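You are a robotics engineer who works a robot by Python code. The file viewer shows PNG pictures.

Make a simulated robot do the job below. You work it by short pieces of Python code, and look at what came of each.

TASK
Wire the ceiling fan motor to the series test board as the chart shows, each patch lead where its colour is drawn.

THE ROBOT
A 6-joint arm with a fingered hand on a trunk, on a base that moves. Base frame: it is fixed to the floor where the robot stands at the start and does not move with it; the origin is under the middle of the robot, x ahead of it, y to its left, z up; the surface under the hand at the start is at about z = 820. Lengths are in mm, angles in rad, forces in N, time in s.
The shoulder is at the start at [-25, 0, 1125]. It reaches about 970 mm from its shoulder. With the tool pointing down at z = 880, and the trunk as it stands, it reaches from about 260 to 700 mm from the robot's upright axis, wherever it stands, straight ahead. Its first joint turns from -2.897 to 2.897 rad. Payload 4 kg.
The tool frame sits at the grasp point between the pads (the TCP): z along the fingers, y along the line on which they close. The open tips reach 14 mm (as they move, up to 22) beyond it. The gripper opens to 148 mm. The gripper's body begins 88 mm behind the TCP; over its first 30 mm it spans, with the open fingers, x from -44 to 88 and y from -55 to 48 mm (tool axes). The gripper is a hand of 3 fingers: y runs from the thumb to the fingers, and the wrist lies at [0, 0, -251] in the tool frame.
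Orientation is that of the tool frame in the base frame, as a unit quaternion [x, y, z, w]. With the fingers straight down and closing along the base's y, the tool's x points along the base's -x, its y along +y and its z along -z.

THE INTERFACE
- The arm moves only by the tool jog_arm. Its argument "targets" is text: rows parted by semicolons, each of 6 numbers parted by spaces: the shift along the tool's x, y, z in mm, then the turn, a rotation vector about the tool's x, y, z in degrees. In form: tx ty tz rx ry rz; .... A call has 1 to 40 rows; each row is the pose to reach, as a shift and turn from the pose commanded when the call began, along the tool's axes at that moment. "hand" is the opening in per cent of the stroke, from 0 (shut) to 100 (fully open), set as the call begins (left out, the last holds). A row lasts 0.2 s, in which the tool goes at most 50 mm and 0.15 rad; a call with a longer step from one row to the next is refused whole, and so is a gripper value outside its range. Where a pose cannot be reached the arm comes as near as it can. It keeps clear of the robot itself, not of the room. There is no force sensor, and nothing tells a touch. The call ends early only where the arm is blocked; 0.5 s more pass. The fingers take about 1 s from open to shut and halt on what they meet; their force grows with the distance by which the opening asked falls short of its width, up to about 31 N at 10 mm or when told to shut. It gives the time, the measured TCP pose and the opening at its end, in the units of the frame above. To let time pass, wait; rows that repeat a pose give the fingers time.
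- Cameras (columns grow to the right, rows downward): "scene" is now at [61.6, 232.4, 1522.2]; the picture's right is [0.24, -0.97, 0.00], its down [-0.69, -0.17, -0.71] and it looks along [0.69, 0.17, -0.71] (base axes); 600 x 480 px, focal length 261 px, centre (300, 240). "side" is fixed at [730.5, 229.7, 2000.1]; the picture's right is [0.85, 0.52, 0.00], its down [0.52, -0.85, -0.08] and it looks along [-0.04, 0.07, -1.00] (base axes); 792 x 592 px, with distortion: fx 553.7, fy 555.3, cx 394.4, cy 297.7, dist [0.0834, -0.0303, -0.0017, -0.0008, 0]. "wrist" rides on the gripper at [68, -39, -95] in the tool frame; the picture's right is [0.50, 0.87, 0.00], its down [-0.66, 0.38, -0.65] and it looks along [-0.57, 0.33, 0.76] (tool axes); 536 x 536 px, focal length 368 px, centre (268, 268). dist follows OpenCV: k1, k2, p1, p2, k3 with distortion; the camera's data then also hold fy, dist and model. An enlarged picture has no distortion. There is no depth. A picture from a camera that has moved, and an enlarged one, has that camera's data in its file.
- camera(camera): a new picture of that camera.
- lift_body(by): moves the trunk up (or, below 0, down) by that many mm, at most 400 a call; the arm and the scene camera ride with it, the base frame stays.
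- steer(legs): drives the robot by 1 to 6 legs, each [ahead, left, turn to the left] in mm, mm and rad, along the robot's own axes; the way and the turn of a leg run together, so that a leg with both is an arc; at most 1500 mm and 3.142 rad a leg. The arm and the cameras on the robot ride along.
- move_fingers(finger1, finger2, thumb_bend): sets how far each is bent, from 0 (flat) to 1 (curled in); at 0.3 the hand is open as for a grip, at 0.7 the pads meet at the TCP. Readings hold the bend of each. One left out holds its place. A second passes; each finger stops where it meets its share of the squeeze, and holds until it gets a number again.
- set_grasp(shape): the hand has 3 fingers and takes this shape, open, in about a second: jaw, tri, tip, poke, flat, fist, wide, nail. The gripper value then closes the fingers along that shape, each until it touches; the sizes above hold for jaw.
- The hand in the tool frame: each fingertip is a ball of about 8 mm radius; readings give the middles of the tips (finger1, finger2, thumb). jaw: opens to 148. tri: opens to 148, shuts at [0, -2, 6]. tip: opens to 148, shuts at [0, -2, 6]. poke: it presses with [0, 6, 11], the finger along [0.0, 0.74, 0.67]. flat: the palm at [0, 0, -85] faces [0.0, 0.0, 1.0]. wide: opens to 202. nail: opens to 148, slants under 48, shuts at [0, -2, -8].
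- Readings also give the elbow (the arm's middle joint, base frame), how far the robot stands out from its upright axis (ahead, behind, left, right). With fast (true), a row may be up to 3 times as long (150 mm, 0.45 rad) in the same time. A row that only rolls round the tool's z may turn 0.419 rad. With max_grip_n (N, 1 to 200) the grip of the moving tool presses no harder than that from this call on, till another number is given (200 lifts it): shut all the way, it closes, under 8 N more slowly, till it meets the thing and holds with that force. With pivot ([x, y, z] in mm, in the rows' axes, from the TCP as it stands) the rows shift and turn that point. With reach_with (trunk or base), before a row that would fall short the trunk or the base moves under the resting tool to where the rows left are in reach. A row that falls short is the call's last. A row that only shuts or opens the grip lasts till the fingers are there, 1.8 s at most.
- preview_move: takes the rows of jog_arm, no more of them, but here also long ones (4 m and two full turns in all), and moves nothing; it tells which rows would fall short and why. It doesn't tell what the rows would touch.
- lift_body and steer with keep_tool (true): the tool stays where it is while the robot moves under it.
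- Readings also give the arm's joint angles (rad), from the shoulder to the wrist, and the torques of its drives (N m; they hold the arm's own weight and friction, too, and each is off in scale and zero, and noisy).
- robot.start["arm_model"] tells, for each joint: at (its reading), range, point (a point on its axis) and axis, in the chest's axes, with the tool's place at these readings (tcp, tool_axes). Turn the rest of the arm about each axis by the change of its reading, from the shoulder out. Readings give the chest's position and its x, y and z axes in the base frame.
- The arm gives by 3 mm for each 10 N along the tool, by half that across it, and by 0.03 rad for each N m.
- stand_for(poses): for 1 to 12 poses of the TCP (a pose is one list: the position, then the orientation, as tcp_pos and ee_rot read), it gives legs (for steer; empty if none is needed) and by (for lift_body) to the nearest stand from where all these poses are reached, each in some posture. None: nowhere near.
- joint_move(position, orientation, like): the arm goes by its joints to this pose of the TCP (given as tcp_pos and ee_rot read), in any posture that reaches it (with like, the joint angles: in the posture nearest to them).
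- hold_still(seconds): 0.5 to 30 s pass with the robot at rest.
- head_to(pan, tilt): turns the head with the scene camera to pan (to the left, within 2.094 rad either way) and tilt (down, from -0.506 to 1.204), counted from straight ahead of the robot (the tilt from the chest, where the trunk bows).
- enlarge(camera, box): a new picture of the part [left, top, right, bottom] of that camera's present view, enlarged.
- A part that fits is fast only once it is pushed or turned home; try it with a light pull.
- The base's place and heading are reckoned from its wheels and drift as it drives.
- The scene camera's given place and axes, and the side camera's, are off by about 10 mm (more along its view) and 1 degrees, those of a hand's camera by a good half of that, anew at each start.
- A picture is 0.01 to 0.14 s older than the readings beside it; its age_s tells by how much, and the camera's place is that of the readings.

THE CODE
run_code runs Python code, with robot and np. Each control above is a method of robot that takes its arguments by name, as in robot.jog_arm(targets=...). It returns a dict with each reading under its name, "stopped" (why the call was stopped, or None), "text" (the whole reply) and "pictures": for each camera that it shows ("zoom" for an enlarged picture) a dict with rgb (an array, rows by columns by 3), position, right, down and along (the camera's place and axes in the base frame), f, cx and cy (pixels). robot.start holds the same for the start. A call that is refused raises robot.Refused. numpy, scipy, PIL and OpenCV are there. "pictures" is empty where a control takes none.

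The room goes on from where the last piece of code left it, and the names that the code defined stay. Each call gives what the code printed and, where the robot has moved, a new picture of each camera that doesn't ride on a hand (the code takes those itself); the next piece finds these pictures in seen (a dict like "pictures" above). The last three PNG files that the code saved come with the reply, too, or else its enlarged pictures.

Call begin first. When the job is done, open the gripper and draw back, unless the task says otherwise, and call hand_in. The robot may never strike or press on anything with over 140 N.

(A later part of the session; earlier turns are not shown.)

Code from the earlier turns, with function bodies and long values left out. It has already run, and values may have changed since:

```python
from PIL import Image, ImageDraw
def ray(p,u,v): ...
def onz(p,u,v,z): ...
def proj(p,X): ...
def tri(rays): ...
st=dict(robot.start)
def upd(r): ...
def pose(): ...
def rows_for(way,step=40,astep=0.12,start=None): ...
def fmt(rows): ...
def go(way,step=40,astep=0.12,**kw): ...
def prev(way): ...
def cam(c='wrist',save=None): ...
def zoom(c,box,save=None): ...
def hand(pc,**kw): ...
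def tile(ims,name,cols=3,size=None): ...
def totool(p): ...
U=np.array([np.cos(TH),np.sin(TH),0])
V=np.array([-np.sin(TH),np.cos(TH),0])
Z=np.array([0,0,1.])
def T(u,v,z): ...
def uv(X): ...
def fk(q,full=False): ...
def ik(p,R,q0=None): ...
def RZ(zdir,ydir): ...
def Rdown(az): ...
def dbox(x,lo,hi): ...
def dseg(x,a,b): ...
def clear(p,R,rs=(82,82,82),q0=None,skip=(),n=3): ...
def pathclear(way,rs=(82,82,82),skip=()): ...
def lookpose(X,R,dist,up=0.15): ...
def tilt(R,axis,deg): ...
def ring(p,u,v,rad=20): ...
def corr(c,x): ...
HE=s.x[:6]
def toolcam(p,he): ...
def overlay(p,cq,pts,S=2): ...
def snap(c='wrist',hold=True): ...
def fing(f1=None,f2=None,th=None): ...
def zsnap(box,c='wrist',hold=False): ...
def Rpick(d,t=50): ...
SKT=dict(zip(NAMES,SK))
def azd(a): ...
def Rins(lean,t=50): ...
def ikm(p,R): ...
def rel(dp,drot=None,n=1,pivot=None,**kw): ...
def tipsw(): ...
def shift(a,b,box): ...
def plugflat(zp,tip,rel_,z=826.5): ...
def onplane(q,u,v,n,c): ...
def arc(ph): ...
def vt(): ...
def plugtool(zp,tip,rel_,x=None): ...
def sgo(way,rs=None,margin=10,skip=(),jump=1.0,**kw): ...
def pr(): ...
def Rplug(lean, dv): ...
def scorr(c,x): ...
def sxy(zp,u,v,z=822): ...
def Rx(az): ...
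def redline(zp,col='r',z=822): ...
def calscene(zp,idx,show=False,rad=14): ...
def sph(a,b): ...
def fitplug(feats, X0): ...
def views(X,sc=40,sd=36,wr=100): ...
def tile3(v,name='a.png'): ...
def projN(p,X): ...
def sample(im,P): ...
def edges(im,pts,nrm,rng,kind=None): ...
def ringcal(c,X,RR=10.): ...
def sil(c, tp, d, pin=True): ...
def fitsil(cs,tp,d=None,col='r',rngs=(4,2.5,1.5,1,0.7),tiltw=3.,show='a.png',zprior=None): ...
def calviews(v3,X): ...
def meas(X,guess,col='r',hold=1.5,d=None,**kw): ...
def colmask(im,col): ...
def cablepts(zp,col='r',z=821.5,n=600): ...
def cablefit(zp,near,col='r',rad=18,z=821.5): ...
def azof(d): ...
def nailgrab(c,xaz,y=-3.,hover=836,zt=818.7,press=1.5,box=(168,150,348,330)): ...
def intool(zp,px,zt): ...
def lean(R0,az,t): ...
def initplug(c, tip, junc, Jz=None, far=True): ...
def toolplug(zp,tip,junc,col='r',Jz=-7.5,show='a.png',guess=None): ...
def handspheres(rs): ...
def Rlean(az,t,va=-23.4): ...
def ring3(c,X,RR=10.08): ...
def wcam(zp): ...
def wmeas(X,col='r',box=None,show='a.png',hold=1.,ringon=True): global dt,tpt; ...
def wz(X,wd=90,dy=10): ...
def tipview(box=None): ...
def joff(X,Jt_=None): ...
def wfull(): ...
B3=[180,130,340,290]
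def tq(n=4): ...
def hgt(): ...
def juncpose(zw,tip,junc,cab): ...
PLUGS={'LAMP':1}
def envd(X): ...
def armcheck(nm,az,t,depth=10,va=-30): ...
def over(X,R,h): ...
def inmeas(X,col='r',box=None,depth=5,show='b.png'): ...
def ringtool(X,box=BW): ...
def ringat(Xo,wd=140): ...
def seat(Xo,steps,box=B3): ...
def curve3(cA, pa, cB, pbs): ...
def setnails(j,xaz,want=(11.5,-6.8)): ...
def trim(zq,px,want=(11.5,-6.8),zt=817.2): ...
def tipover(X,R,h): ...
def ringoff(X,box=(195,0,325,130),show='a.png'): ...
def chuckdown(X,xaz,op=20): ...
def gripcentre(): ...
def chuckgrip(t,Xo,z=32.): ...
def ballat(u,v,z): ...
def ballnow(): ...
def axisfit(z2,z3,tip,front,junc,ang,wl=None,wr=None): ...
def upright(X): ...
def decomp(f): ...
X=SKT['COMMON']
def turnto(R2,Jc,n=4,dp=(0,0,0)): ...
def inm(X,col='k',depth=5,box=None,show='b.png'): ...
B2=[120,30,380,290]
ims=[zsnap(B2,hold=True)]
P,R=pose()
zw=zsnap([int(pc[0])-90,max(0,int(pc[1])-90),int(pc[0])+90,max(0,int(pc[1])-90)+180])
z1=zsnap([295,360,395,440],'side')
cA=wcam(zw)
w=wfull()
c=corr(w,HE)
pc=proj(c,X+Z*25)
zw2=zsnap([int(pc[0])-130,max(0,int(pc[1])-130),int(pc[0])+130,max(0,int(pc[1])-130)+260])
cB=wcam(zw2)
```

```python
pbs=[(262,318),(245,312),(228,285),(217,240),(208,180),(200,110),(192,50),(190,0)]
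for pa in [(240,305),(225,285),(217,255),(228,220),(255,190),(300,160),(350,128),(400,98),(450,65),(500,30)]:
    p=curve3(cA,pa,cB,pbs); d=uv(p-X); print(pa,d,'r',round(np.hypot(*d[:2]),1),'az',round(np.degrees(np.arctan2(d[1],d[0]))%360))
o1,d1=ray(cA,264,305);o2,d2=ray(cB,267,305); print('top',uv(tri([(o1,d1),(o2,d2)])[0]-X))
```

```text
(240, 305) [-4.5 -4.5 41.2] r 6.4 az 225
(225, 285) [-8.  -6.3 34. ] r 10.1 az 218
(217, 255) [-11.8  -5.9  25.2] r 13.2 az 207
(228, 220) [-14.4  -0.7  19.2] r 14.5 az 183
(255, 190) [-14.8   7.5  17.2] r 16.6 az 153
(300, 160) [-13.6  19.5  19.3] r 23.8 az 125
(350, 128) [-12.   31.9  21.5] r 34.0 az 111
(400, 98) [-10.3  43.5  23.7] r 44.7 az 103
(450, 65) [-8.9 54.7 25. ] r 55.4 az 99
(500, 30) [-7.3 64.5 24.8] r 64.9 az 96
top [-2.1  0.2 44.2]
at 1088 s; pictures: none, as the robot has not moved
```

```python
for n in ['_hs','chuckdown','chuckgrip','seat','ringat','ringtool']: decomp(globals()[n])
q0=np.array(st['joint angles'])
for xaz in (35,45,55,65,75):
    print(xaz,[clear(X+Z*h,Rx(xaz),rs,q0,n=3)[2] for h,rs in ((34,(23,23,23)),(27,(15,15,15)),(27,(23,23,23)))])
```

```text
== handspheres (rs)
build_list0 ->S
zip FD rs call2 get_iter for_iter88 unpack_seq2 ->e, r
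e, r * build_list0 (0, 0, 6) list_exten1 + ->tip, e r 11 + * build_list0 (0, 0, -3) list_exten1 + ->dj, e 34 0.48 r * + * build_list0 (0, 0, -32) list_exten1 + ->kn, e 36 * build_list0 (0, 0, -82) list_exten1 + ->b
S, tip 8 'tip' build_tupl3 dj 9.5 'dj' build_tupl3 dj, kn + 2 / 9 'mid' build_tupl3 kn 11 'kn' build_tupl3 kn, b + 2 / 11 'prox' build_tupl3 b 13 'base' build_tupl3 build_list6 += ->S jump_backw90
end_for
S ((-118, 48), (-150, 46), (-190, 48), (-251, 62)) get_iter z r swap3 build_list0 swap2 get_iter for_iter32 unpack_seq2 ->z, r np .array 0 0 z build_list3 call1 r 'body' build_tupl3 list_appen2 jump_backw34 end_for swap3 ->r ->z += ->S
S np .array build_list0 (74, -43, -100) list_exten1 call1 20 'cam' build_tupl3 np .array build_list0 (55, -32, -115) list_exten1 call1 16 'cam' build_tupl3 build_list2 += ->S
S return_val
swap2
swap3 ->r ->z reraise0
== chuckdown (X, xaz, op=20)
Rx xaz call1 ->RV
sgo X build_list0 (0, 0, 140) list_exten1 + RV build_tupl2 X build_list0 (0, 0, 90) list_exten1 + RV build_tupl2 build_list2 15 5 ('step', 'margin') call3
ringtool X call1 unpack_seq2 ->t, zw wfull call0 build_list1 ->ims
pose call0 unpack_seq2 ->P, R rel R .apply t 0 binary_sub 0.7 * t 1 binary_sub 0.7 * 0 build_list3 call1 0 0 t 2 binary_sub 58 - unary_nega build_list3 + 5 ('n',) call2 ims .append wfull call0 call1
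ims return_val
== chuckgrip (t, Xo, z=32.0)
pose call0 unpack_seq2 ->P, R ringat Xo call1 ->o0, t o0 - ->off 0 off 2 ->
R .apply t 0 binary_sub t 1 binary_sub 0 build_list3 call1 ->v_, z t 2 binary_sub - v_ 2 -> rel v_ call1
print 'free' ringat Xo call1 off + st 'joint torques' binary_sub None 4 binary_sli call3
hand 0 25 ('max_grip_n',) call2 ringat Xo call1 off + ->o gripcentre call0 ->g print 'own ring' o 'grip centre' g st 'joint torques' binary_sub None 4 binary_sli call5
o None 2 binary_sli g - ->e
np .linalg .norm e call1 0.8 bool(>) pop_jump_i87
R .apply e 0 binary_sub e 1 binary_sub 0 build_list3 call1 ->v_ 0 v_ 2 -> rel v_ call1 print 'own ring' ringat Xo call1 off + 'grip centre' gripcentre call0 st 'joint torques' binary_sub None 4 binary_sli call5
off return_val
== seat (Xo, steps, box=[180, 130, 340, 290])
build_list0 ->ims
steps get_iter for_iter76 ->dz
rel 0 0 dz build_list3 call1 ringat Xo call1 ->h print dz, h st 'joint torques' binary_sub None 4 binary_sli call3 ims .append zsnap box call1 call1 jump_backw78
end_for
ims return_val
== ringat (Xo, wd=140)
wfull call0 ->f_ proj corr f_ HE call2 Xo call2 ->px min max 0 px 0 binary_sub wd 2 / - call2 536 wd - call2 ->x0 min max 0 px 1 binary_sub wd 2 / - call2 536 wd - call2 ->y0
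zsnap x0, y0 x0, wd + y0, wd + build_list4 True ('hold',) call2 ->zw wcam zw call1 ->c
0 None import_nam8 ->io 0 None import_nam9 ->contextlib
contextlib .redirect_stdout io .StringIO call0 call1 before_wit ring3 c, Xo call2 ->Xr None None None call2
pose call0 unpack_seq2 ->P, R R .inv call0 .apply Xr P - call1 return_val
push_exc_i with_excep to_bool pop_jump_i1 reraise2 pop_except jump_backw60
copy3 pop_except reraise1
== ringtool (X, box=[145, 0, 385, 240])
zsnap box True ('hold',) call2 ->zw wcam zw call1 ->c ring3 c, X call2 ->Xr pose call0 unpack_seq2 ->P, R R .inv call0 .apply Xr, P - call1 ->t print 'ring in tool' t call2 t, zw build_tupl2 return_val
35 [[(-8.2, 'dj', 'wire'), (-7.6, 'tip', 'motor'), (-7.2, 'tip', 'wire')], [(-9.0, 'dj', 'wire'), (-8.5, 'dj', 'motor'), (-4.8, 'tip', 'motor')], [(-7.3, 'tip', 'wire'), (-6.1, 'mid', 'wire'), (-6.0, 'dj', 'motor')]]
45 [[(-6.9, 'tip', 'motor'), (-5.9, 'dj', 'motor'), (-3.4, 'tip', 'wire')], [(-9.4, 'dj', 'motor'), (-4.6, 'dj', 'wire'), (-4.4, 'tip', 'motor')], [(-6.5, 'dj', 'motor'), (-5.2, 'tip', 'motor'), (-3.8, 'tip', 'wire')]]
55 [[(-5.5, 'tip', 'motor'), (-5.0, 'dj', 'motor'), (-3.7, 'mid', 'plugRUN')], [(-8.0, 'dj', 'motor'), (-3.6, 'tip', 'motor'), (-2.8, 'kn', 'plugRUN')], [(-7.3, 'dj', 'motor'), (-6.6, 'tip', 'motor'), (-4.7, 'kn', 'plugRUN')]]
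65 [[(-3.9, 'mid', 'plugRUN'), (-3.8, 'dj', 'motor'), (-3.5, 'tip', 'motor')], [(-5.7, 'dj', 'motor'), (-2.9, 'kn', 'plugRUN'), (-2.4, 'tip', 'motor')], [(-8.6, 'dj', 'motor'), (-7.4, 'tip', 'motor'), (-4.8, 'kn', 'plugRUN')]]
75 [[(-2.1, 'dj', 'motor'), (-1.0, 'tip', 'motor'), (0.4, 'mid', 'plugRUN')], [(-2.9, 'dj', 'motor'), (-0.8, 'tip', 'motor'), (0.8, 'kn', 'plugRUN')], [(-6.5, 'dj', 'motor'), (-4.9, 'tip', 'motor'), (-0.4, 'kn', 'plugRUN')]]
at 1088 s; pictures: none, as the robot has not moved
```

```python
for xaz in (80,85,90,95,100):
    print(xaz,[clear(X+Z*h,Rx(xaz),rs,q0,n=2)[2] for h,rs in ((35,(20,20,20)),(29,(15,15,15)),(29,(20,20,20)))])
```

```text
80 [[(1.3, 'dj', 'motor'), (2.2, 'tip', 'motor')], [(-0.2, 'dj', 'motor'), (1.1, 'tip', 'motor')], [(-2.1, 'dj', 'motor'), (-1.1, 'tip', 'motor')]]
85 [[(3.3, 'dj', 'motor'), (3.5, 'tip', 'motor')], [(1.5, 'dj', 'motor'), (2.1, 'tip', 'motor')], [(-0.0, 'dj', 'motor'), (0.1, 'tip', 'motor')]]
90 [[(4.8, 'tip', 'motor'), (5.0, 'tip', 'motor')], [(3.0, 'tip', 'motor'), (3.2, 'tip', 'motor')], [(1.5, 'tip', 'motor'), (1.7, 'tip', 'motor')]]
95 [[(3.7, 'dj', 'motor'), (3.7, 'tip', 'motor')], [(1.9, 'dj', 'motor'), (2.2, 'tip', 'motor')], [(0.4, 'dj', 'motor'), (0.4, 'tip', 'motor')]]
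100 [[(1.7, 'dj', 'motor'), (2.4, 'tip', 'motor')], [(0.1, 'dj', 'motor'), (1.3, 'tip', 'motor')], [(-1.7, 'dj', 'motor'), (-0.9, 'tip', 'motor')]]
at 1088 s; pictures: none, as the robot has not moved
```

```python
hand(17)
ims=chuckdown(X,87)
t,zw=ringtool(X,[170,60,350,240])
tile3(ims+[zw],'a.png'); pr()
```

```text
tip 17 w 25.3 [0.64, 0.64, 0.63] [[16.8, 10.1, 5.2], [-17.2, 9.8, 4.8], [-0.8, -19.8, 6.1]]
check ((34.7, 'tip', 'plugRUN'), np.float64(0.0), np.float64(0.22), [0.54, 0.69, 0.0, 1.31, 0.08, 1.03, -0.53])
at [720.2  65.6 959.1] err [ 0.2  0.2 -0. ] ang 0.002 w 24.8 q [0.545, 0.693, 0.0, 1.311, 0.082, 1.025, -0.532]
ring off [-1.4  0.6  2.7] n 46 med 0.003
ring in tool [ 0.4 -1.2 87.2]
ring off [-0.9  0.3  1.2] n 42 med 0.02
ring in tool [-0.1 -0.2 58.6]
[ 711.8 -121.4  928.9] [[17.4, 10.0, 5.7], [-17.3, 9.6, 6.2], [-0.8, -19.8, 6.1]] [923.2 922.7 922.8] 24.8
at 1093 s; pictures: scene, side, a.png
```

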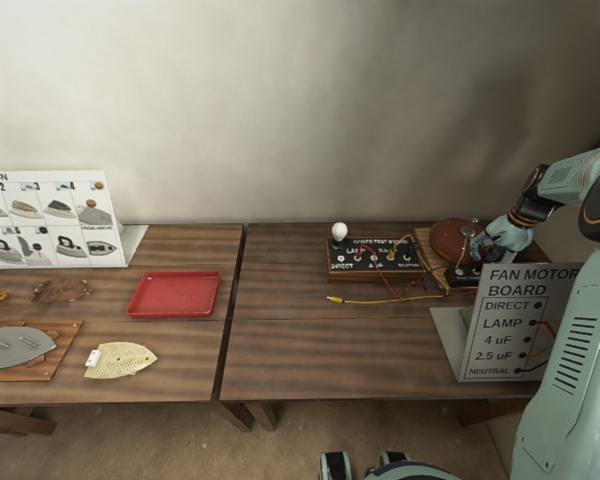

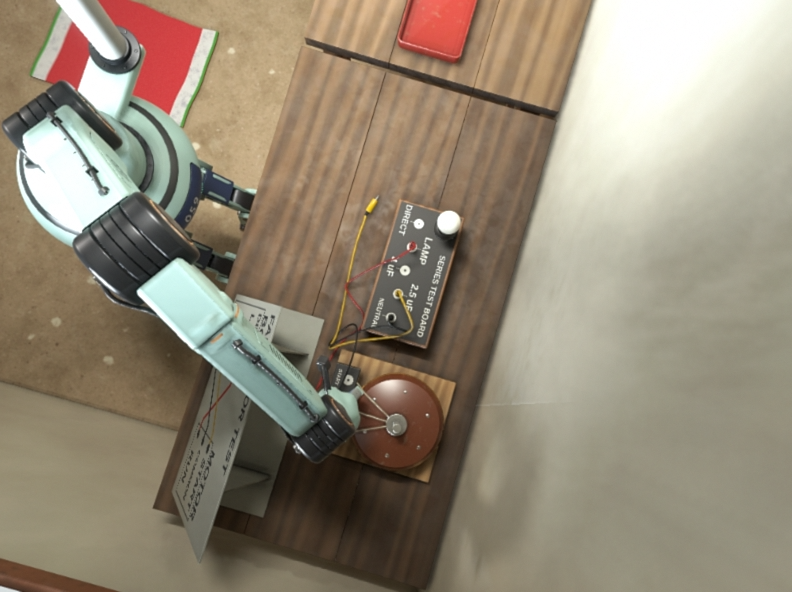

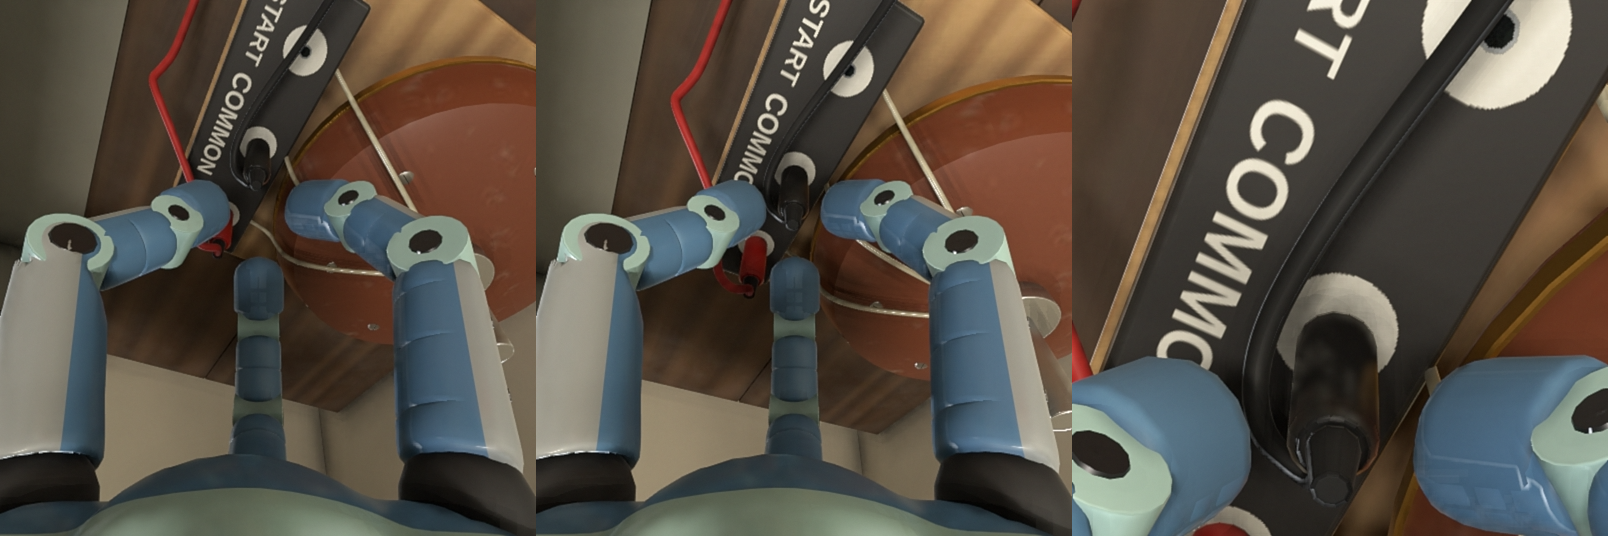

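```python
rel([0,0,-12],n=3); i1=zsnap(B3,hold=True)
rel([0,0,-10],n=3)
t,zw=ringtool(X,B3)
Xo=SKT['START']
print('start ring',ringat(Xo), st['joint torques'][:4])
tile3([i1,zw,wfull()],'a.png'); pr()
```

```text
ring off [-0.9 -1.   1.7] n 40 med 0.054
ring in tool [ 0.   0.  37.5]
start ring [50.  -3.1 36.9] [2.16, -23.1, -0.08, -6.53]
[ 711.7 -123.   908.4] [[17.4, 10.0, 5.7], [-17.3, 9.6, 6.2], [-0.8, -19.8, 6.1]] [902.7 902.2 902.3] 24.8
at 1097 s; pictures: scene, side, a.png
```

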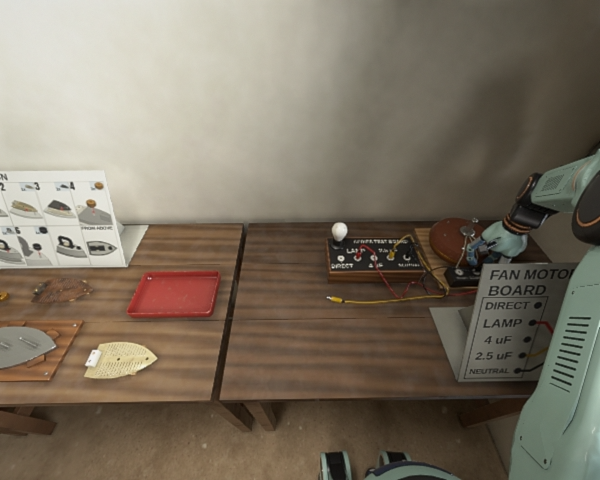

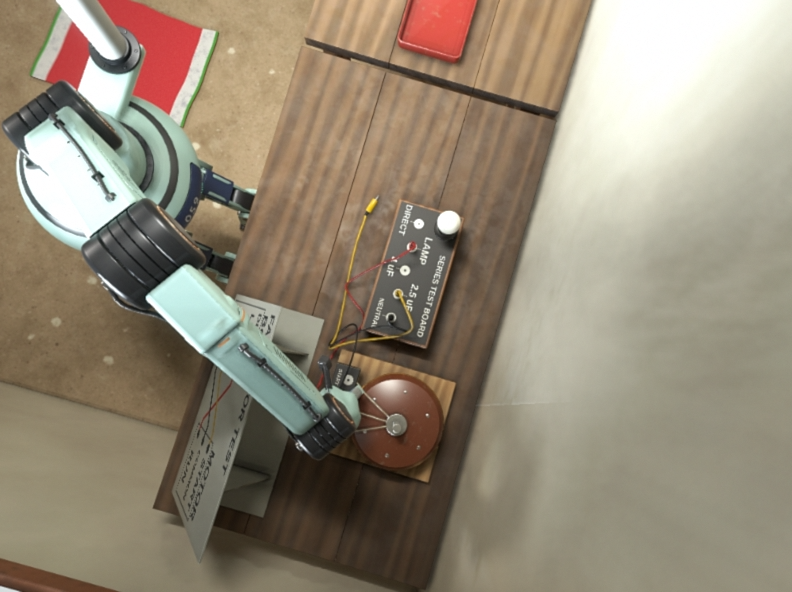

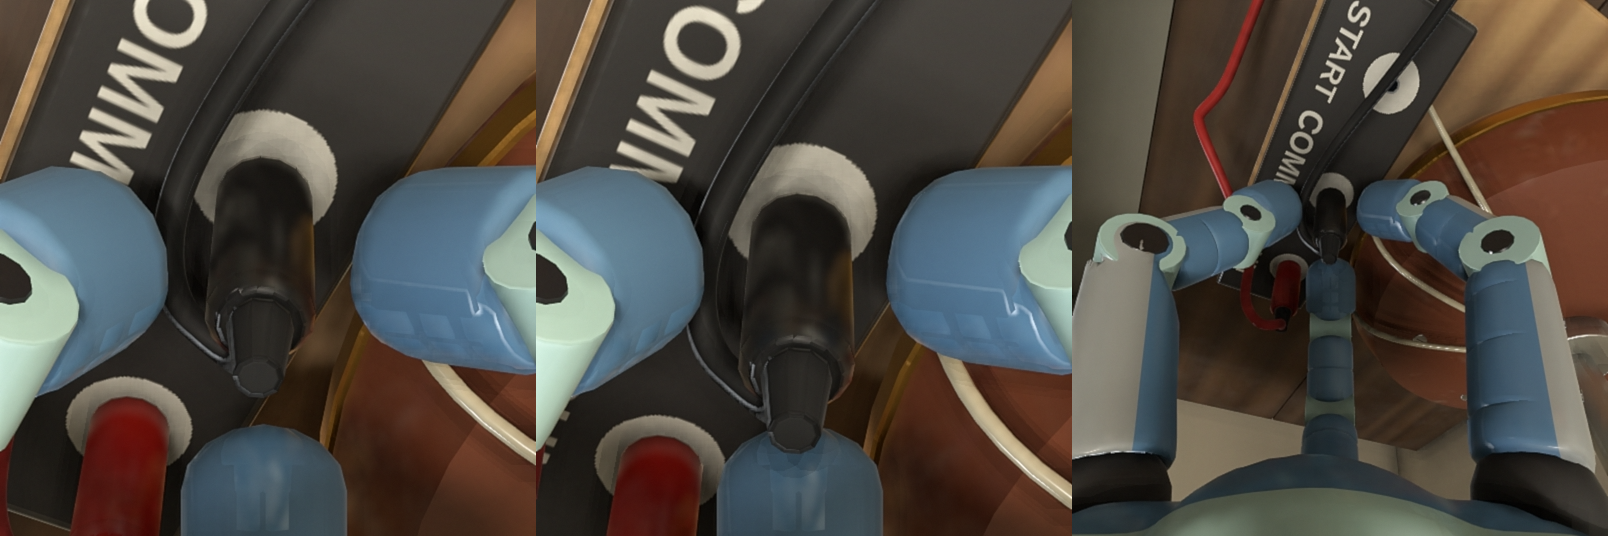

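```python
off=chuckgrip(t,Xo,z=35.0)
i0=zsnap(B3); pr()
ims=seat(Xo,[-2.5,-2.5])
tile3([i0]+ims,'a.png')
```

```text
free [-0.9  0.1 33.9] [1.91, -23.5, 0.12, -6.57]
tip 0 w 5.9 [0.68, 0.67, 0.69] [[10.8, 6.6, 5.2], [-10.7, 6.2, 5.4], [-0.4, -10.9, 6.6]]
own ring [-0.8  0.5 33.5] grip centre [-0.4  1.2] [1.06, -23.33, -0.8, -7.58]
own ring [-0.   0.6 33.5] grip centre [-0.4  1.2] [1.84, -23.15, -0.1, -7.17]
[ 711.  -122.7  904.4] [[9.7, 5.7, 5.8], [-9.9, 6.9, 5.8], [0.3, -9.8, 6.3]] [898.6 898.6 898.1] 4.9
-2.5 [50.  -2.5 32.8] [1.23, -21.72, -0.13, -6.32]
-2.5 [50.1 -2.5 31.9] [1.21, -19.47, -0.1, -5.13]
at 1103 s; pictures: scene, side, a.png
```

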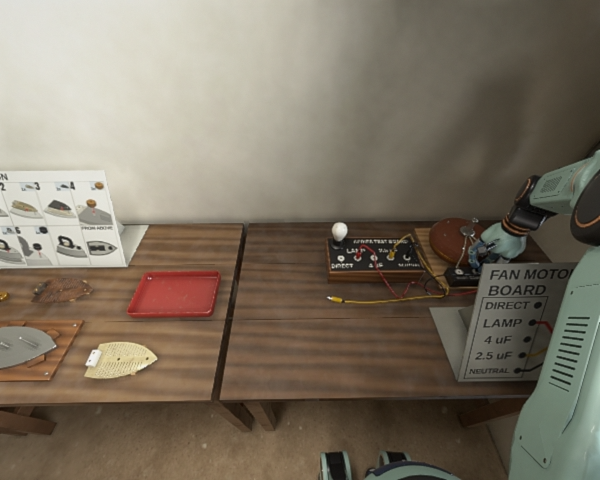

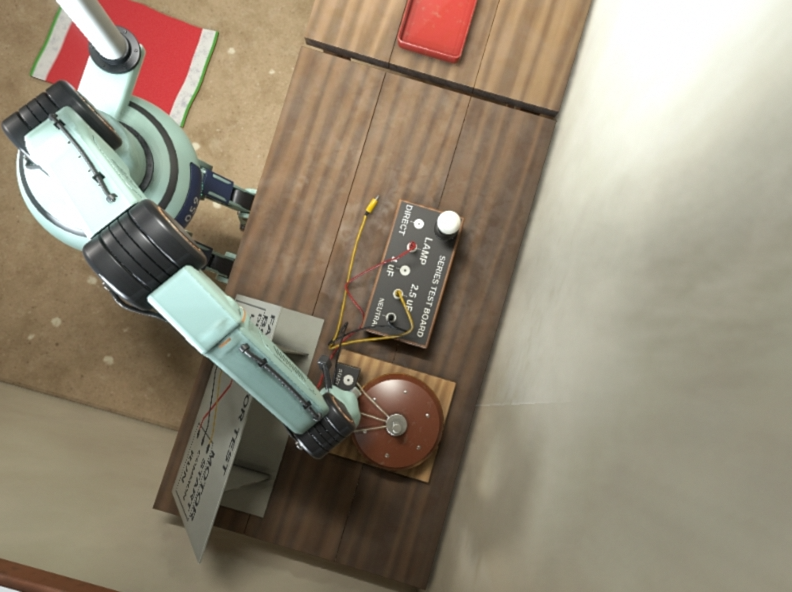

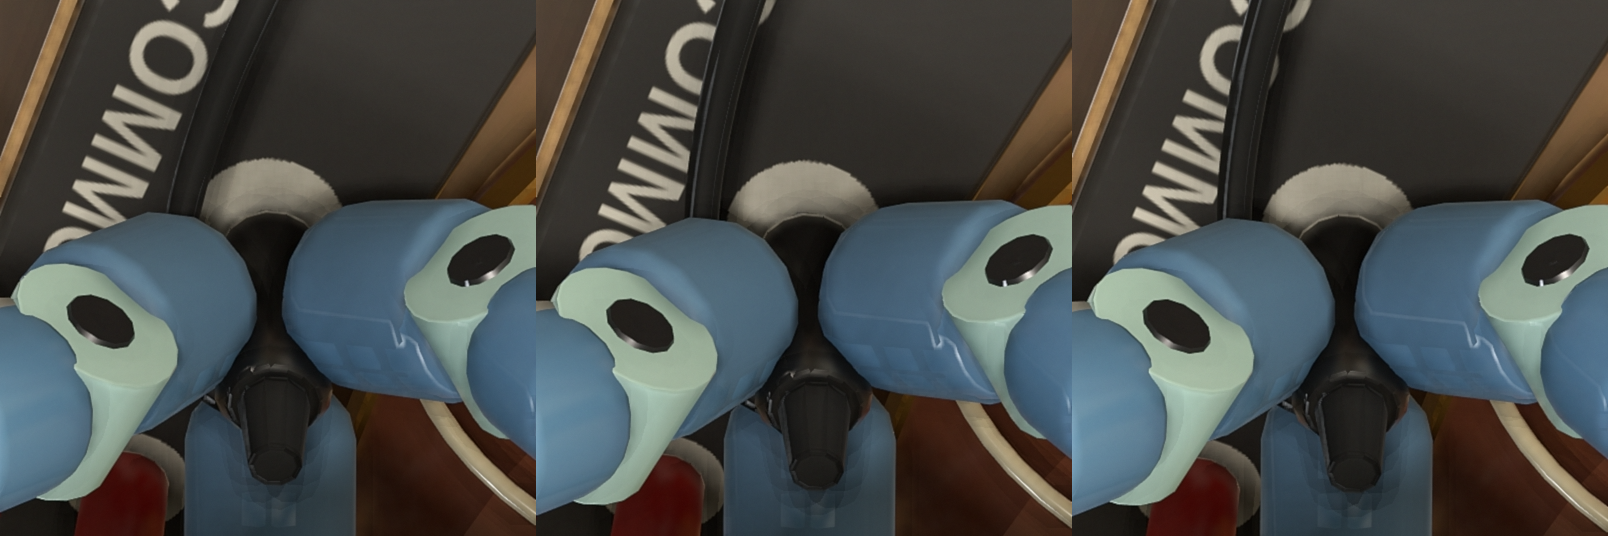

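```python
ims=seat(Xo,[-2.5,-2,-2])
tile3(ims,'a.png'); pr()
```

```text
-2.5 [50.2 -2.6 31.1] [1.56, -18.26, -0.01, -4.92]
-2 [50.3 -2.6 29.9] [1.38, -16.56, -0.01, -4.22]
-2 [50.3 -2.5 27. ] [1.37, -18.73, -0.03, -4.57]
[ 710.  -122.1  898.5] [[9.7, 5.7, 5.8], [-9.9, 6.9, 5.8], [0.3, -9.1, 5.8]] [892.7 892.7 892.7] 5.9
at 1106 s; pictures: scene, side, a.png
```

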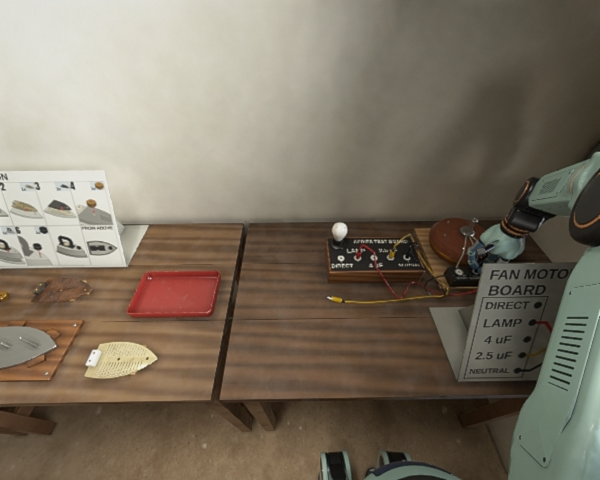

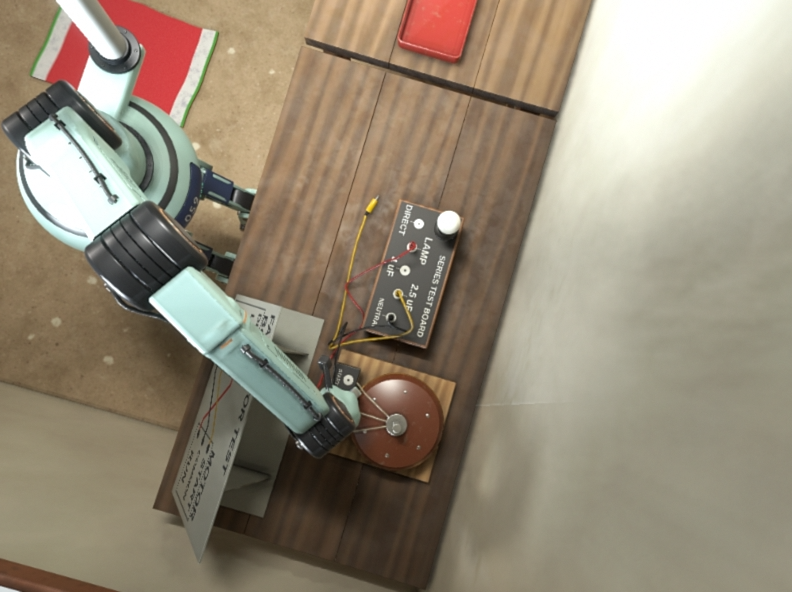

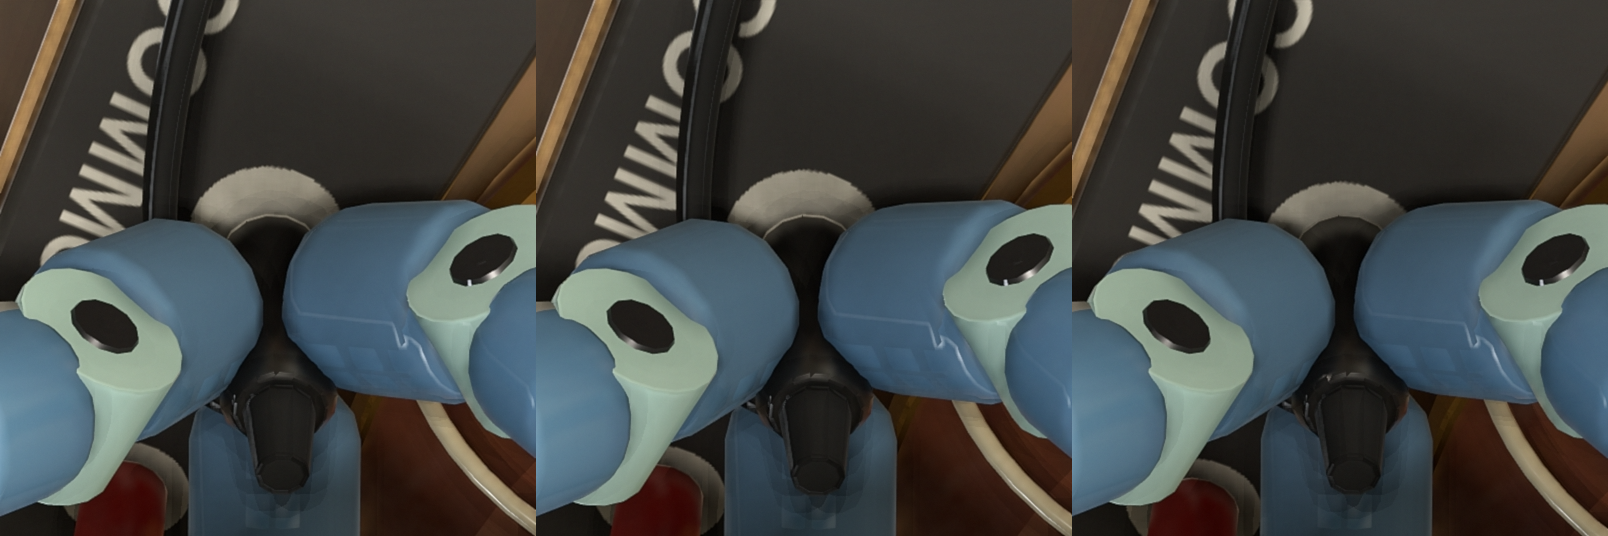

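```python
ims=seat(Xo,[-2,-2,5,3,2,2])
tile3([ims[1],ims[3],ims[5]],'a.png'); pr()
```

```text
-2 [50.3 -2.5 26.1] [1.59, -17.02, -0.08, -4.1]
-2 [50.3 -2.4 25.8] [1.12, -14.74, 0.32, -3.9]
5 [50.3 -2.3 26.3] [1.66, -19.95, -0.4, -5.53]
3 [50.1 -2.1 26.9] [2.26, -22.24, 0.04, -6.25]
2 [50.  -2.1 27.3] [1.69, -26.85, -0.26, -8.63]
2 [50.1 -2.3 28.9] [2.04, -28.58, -0.02, -9.57]
[ 711.3 -123.   900.7] [[9.7, 5.7, 5.8], [-9.9, 6.9, 5.8], [-0.5, -8.7, 6.1]] [894.9 894.9 894.6] 5.3
at 1112 s; pictures: scene, side, a.png
```

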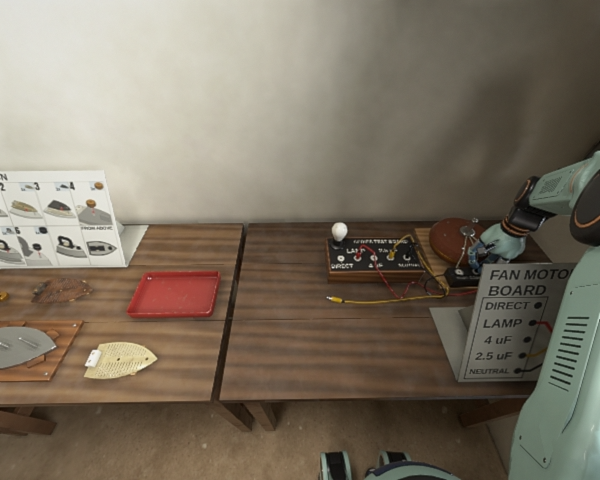

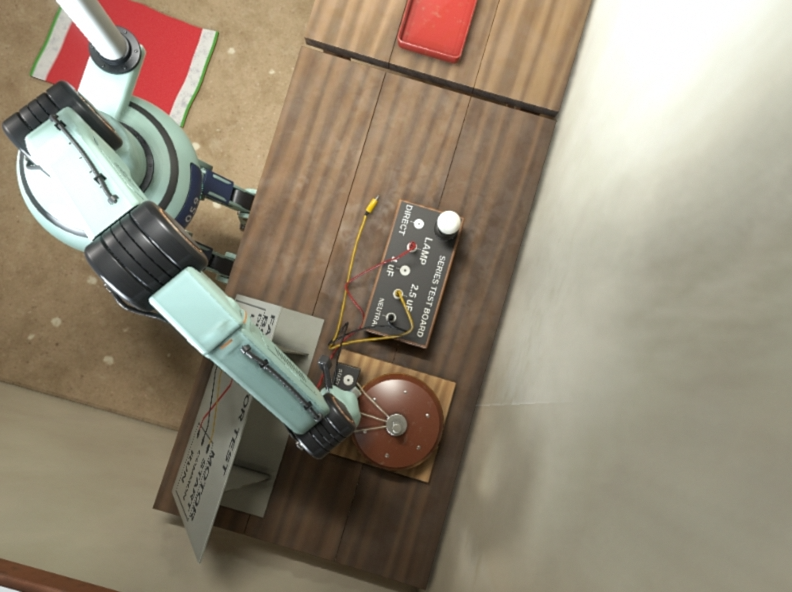

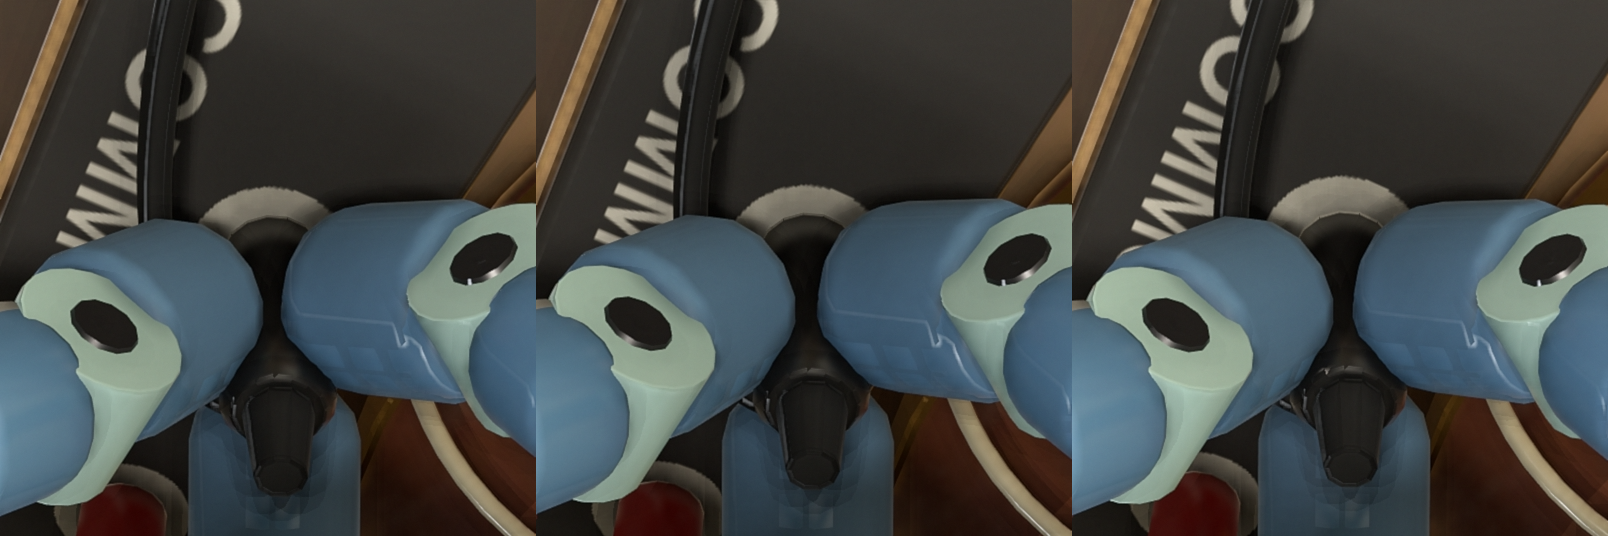

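```python
ims=seat(Xo,[-5,-3,-2,-2,-1.5,6])
tile3([ims[1],ims[4],ims[5]],'a.png'); pr()
```

```text
-5 [50.3 -2.4 28.4] [1.52, -21.64, -0.45, -6.45]
-3 [50.4 -2.4 27.6] [1.49, -18.69, 0.09, -4.97]
-2 [50.4 -2.4 26.3] [1.45, -18.2, 0.23, -4.23]
-2 [50.4 -2.3 25.9] [0.82, -15.69, -0.2, -3.67]
-1.5 [50.4 -2.2 25.7] [0.99, -14.37, 0.15, -3.18]
6 [50.3 -2.2 26.3] [0.93, -20.62, -0.01, -5.92]
[ 710.4 -122.3  898. ] [[9.5, 6.3, 6.3], [-9.9, 6.9, 5.8], [-0.5, -8.7, 6.1]] [891.7 892.2 891.9] 5.9
at 1118 s; pictures: scene, side, a.png
```

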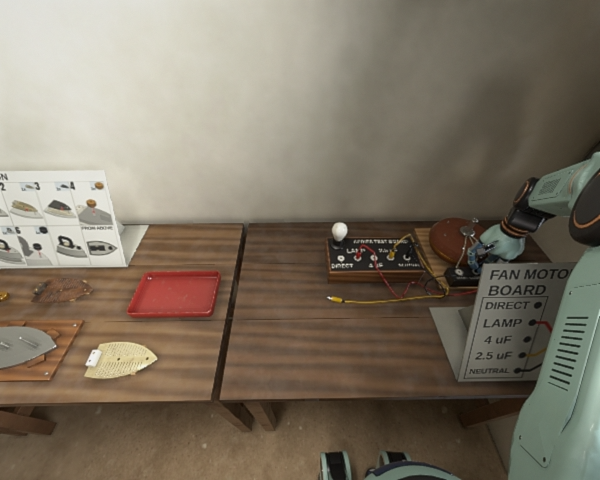

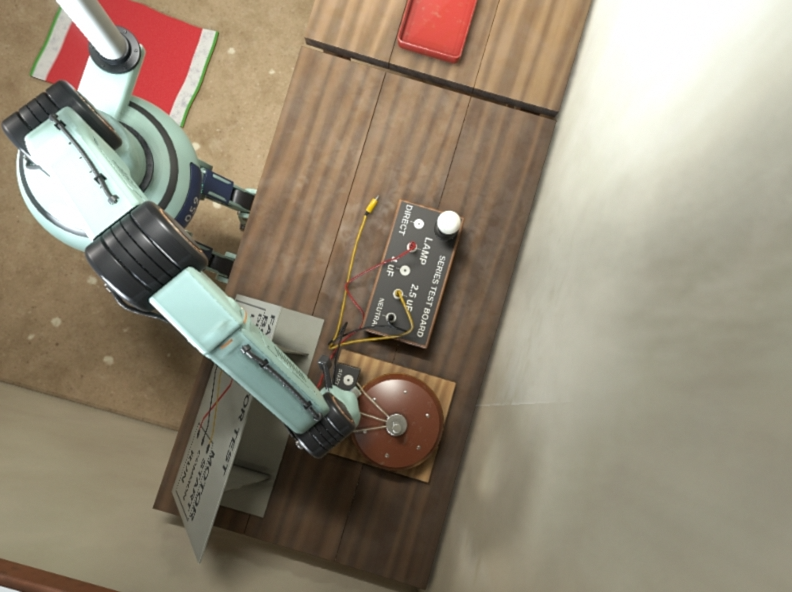

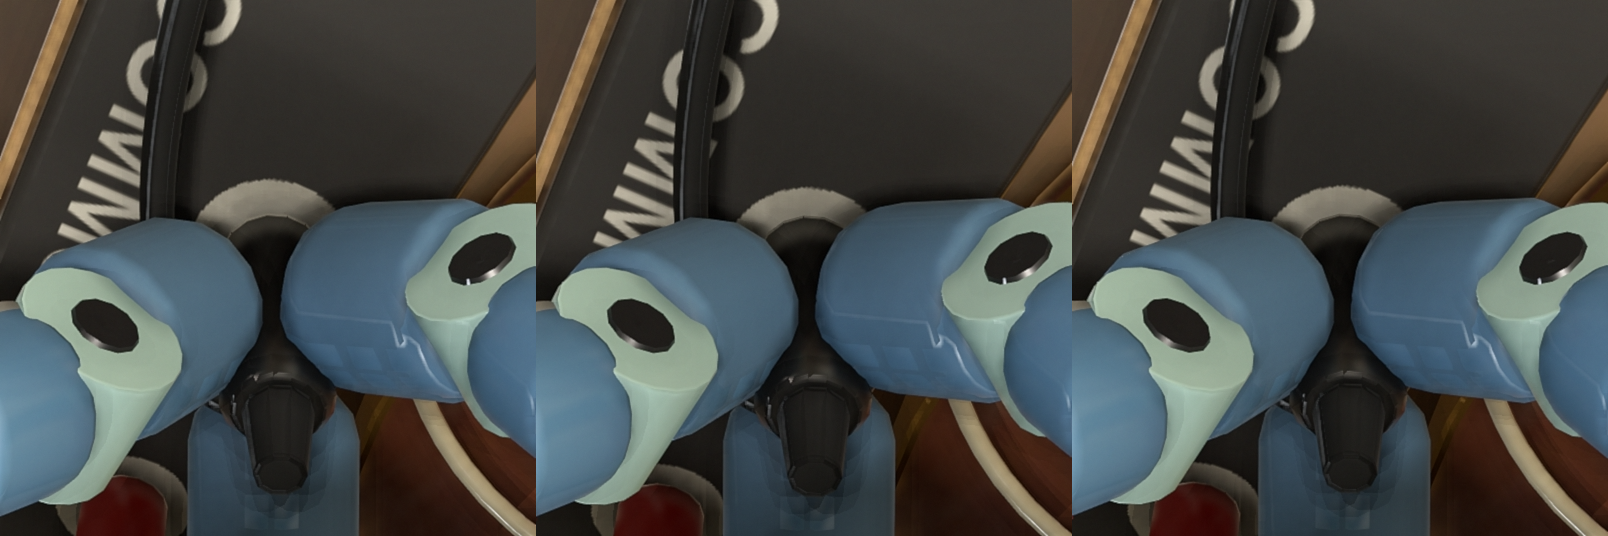

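```python
rel([0,0,1.5])
hand(14,max_grip_n=200)
rel([0,0,25],n=5); i1=zsnap(B3,hold=True)
rel([0,0,90],n=5)
upd(robot.hold_still(seconds=0.5))
print(PLUGS)
tile3([i1,wfull()],'a.png'); pr()
```

```text
tip 14 w 24.4 [0.64, 0.64, 0.63] [[15.5, 9.8, 4.7], [-16.2, 9.0, 6.3], [0.0, -19.3, 5.1]]
{'LAMP': 1, 'RUN': 1, 'NEUTRAL': 1, '2.5uF': 1}
[ 709.6 -122.6 1011.1] [[15.5, 9.8, 4.7], [-16.2, 9.0, 6.3], [-0.1, -18.6, 5.5]] [1006.4 1004.8 1005.6] 21.0
at 1124 s; pictures: scene, side, a.png
```

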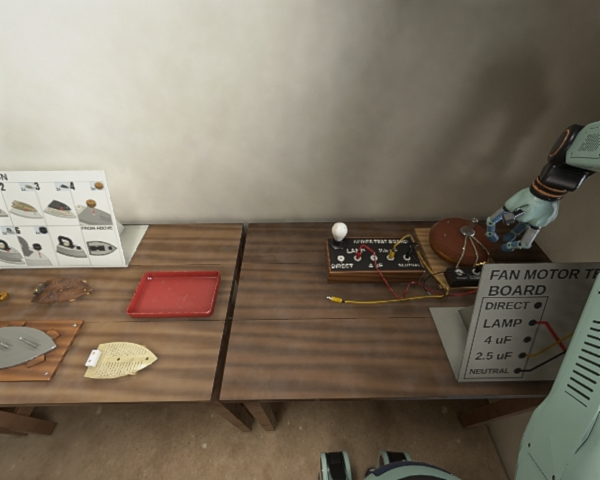

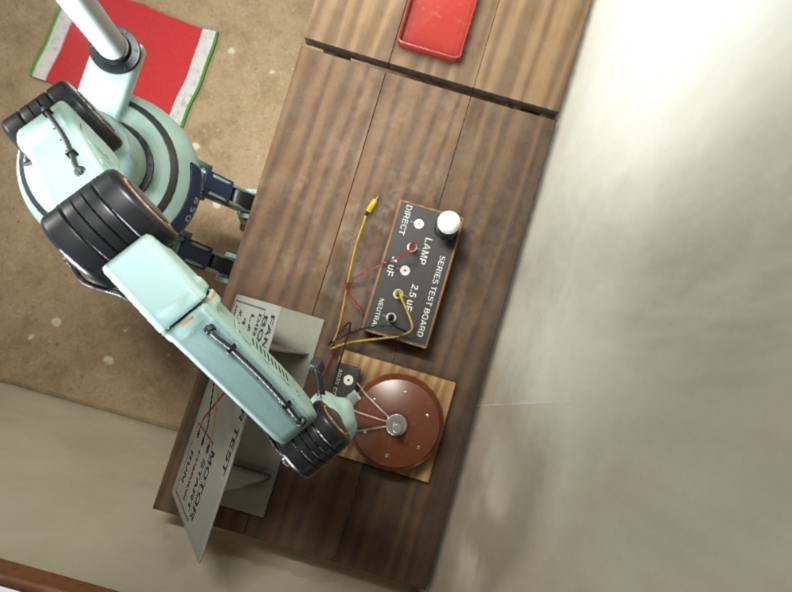

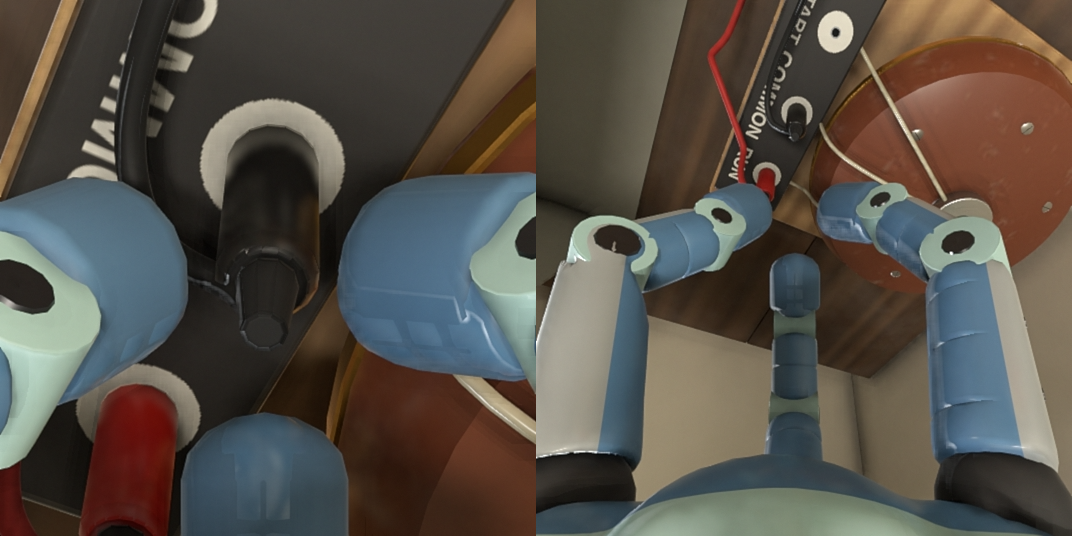

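```python
PLUGS['COMMON']=1
r=sgo([(T(710,-100,1060),Rx(80)),(T(680,80,1060),Rx(70))],step=35)
upd(robot.hold_still(seconds=0.5)); w1=wfull()
r=sgo([(T(640,260,1040),Rx(66))],step=35)
upd(robot.set_grasp(shape='nail')); hand(15,max_grip_n=200)
z1=zsnap([290,170,470,400],'side')
z2=zsnap([300,200,480,344],'scene')
tile3([z1,w1],'a.png'); tile3([z2,wfull()],'b.png')
```

```text
check ((51.3, 'kn', 'chart'), np.float64(0.0), np.float64(0.15), [0.23, 0.29, 0.0, 1.68, 0.03, 1.04, 0.1])
at [ 636.5  254.  1059. ] err [-0.1  1.9 -1. ] ang 0.011 w 21.0 q [0.225, 0.293, 0.0, 1.674, 0.033, 1.051, 0.099]
check ((93.6, 'kn', 'chart'), np.float64(0.0), np.float64(0.13), [-0.17, 0.2, 0.0, 1.88, -0.03, 0.93, 0.6])
at [ 553.4  415.  1040.1] err [ 1.8 -0.8  0.1] ang 0.009 w 21.0 q [-0.169, 0.202, 0.0, 1.876, -0.033, 0.927, 0.609]
nail 15 w 22.4 [0.7, 0.7, 0.57] [[16.4, 8.6, -9.2], [-14.9, 9.6, -9.2], [0.0, -19.8, -8.1]]
at 1132 s; pictures: scene, side, a.png, b.png
```

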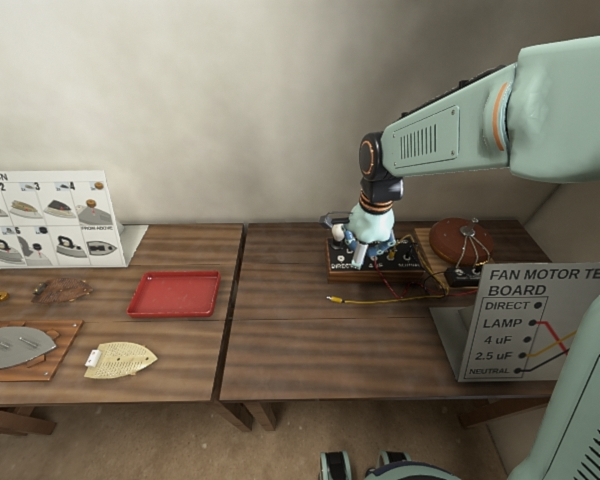

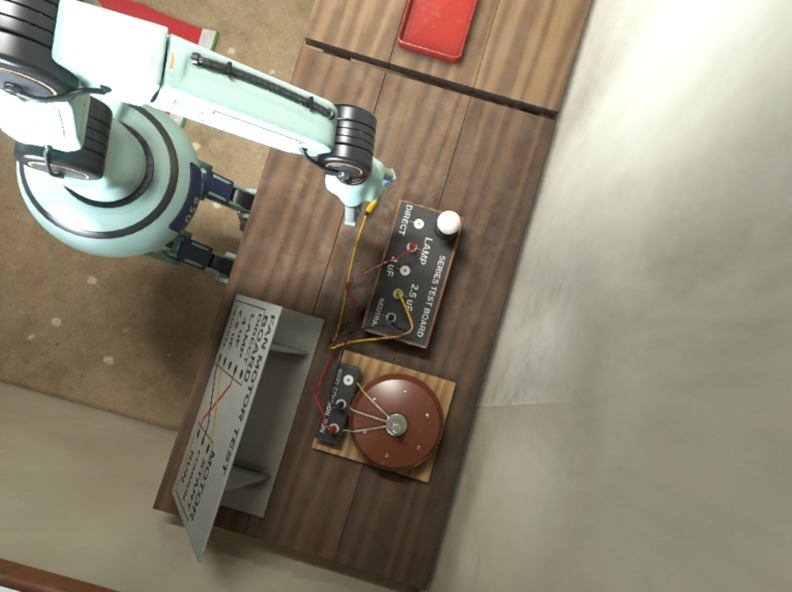

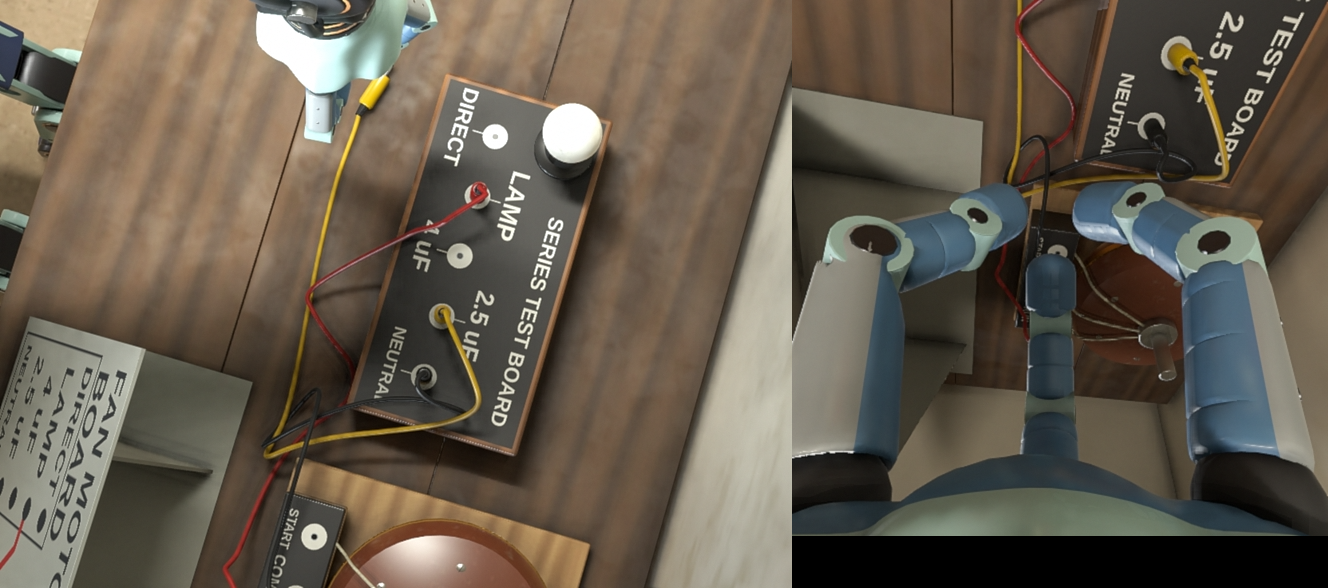

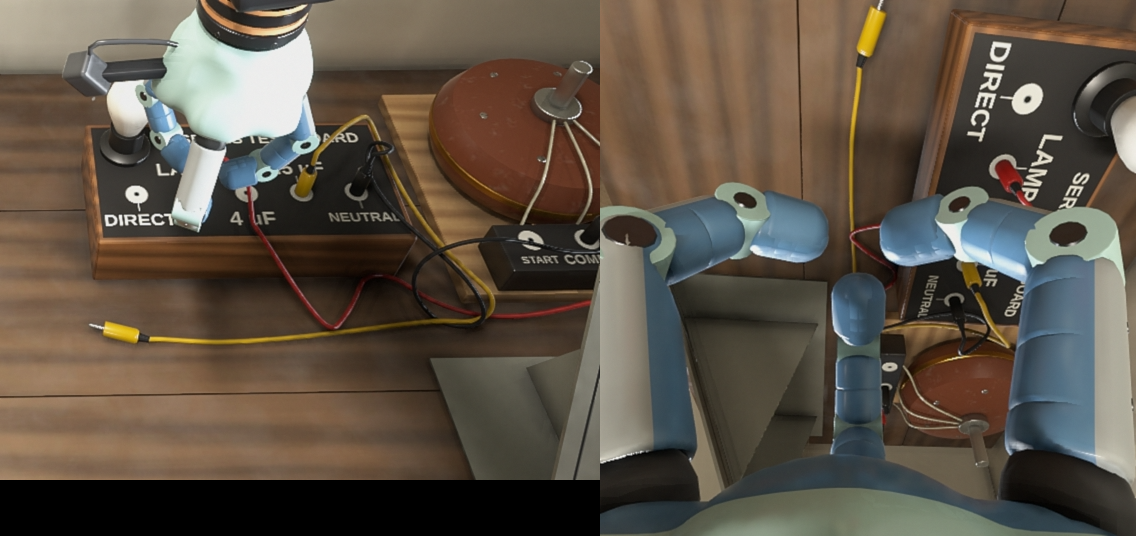

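```python
r=sgo([(T(642,272,960),Rx(60)),(T(644,276,885),Rx(60))])
pr()
zw=zsnap([140,0,400,260],hold=True)
Image.fromarray(zw['rgb']).save('a.png')
```

```text
check ((24.3, 'mid', 'board'), np.float64(0.0), np.float64(0.17), [-0.19, 0.49, 0.0, 1.96, -0.05, 0.56, 0.75])
at [549.1 433.  885.8] err [-2.3  0.7  0.8] ang 0.007 w 22.0 q [-0.197, 0.49, 0.0, 1.96, -0.054, 0.562, 0.754]
[642.  277.3 885.8] [[16.6, 9.9, -8.7], [-15.7, 8.6, -7.9], [0.0, -19.1, -8.5]] [894.5 893.7 894.3] 22.0
at 1134 s; pictures: scene, side, a.png
```

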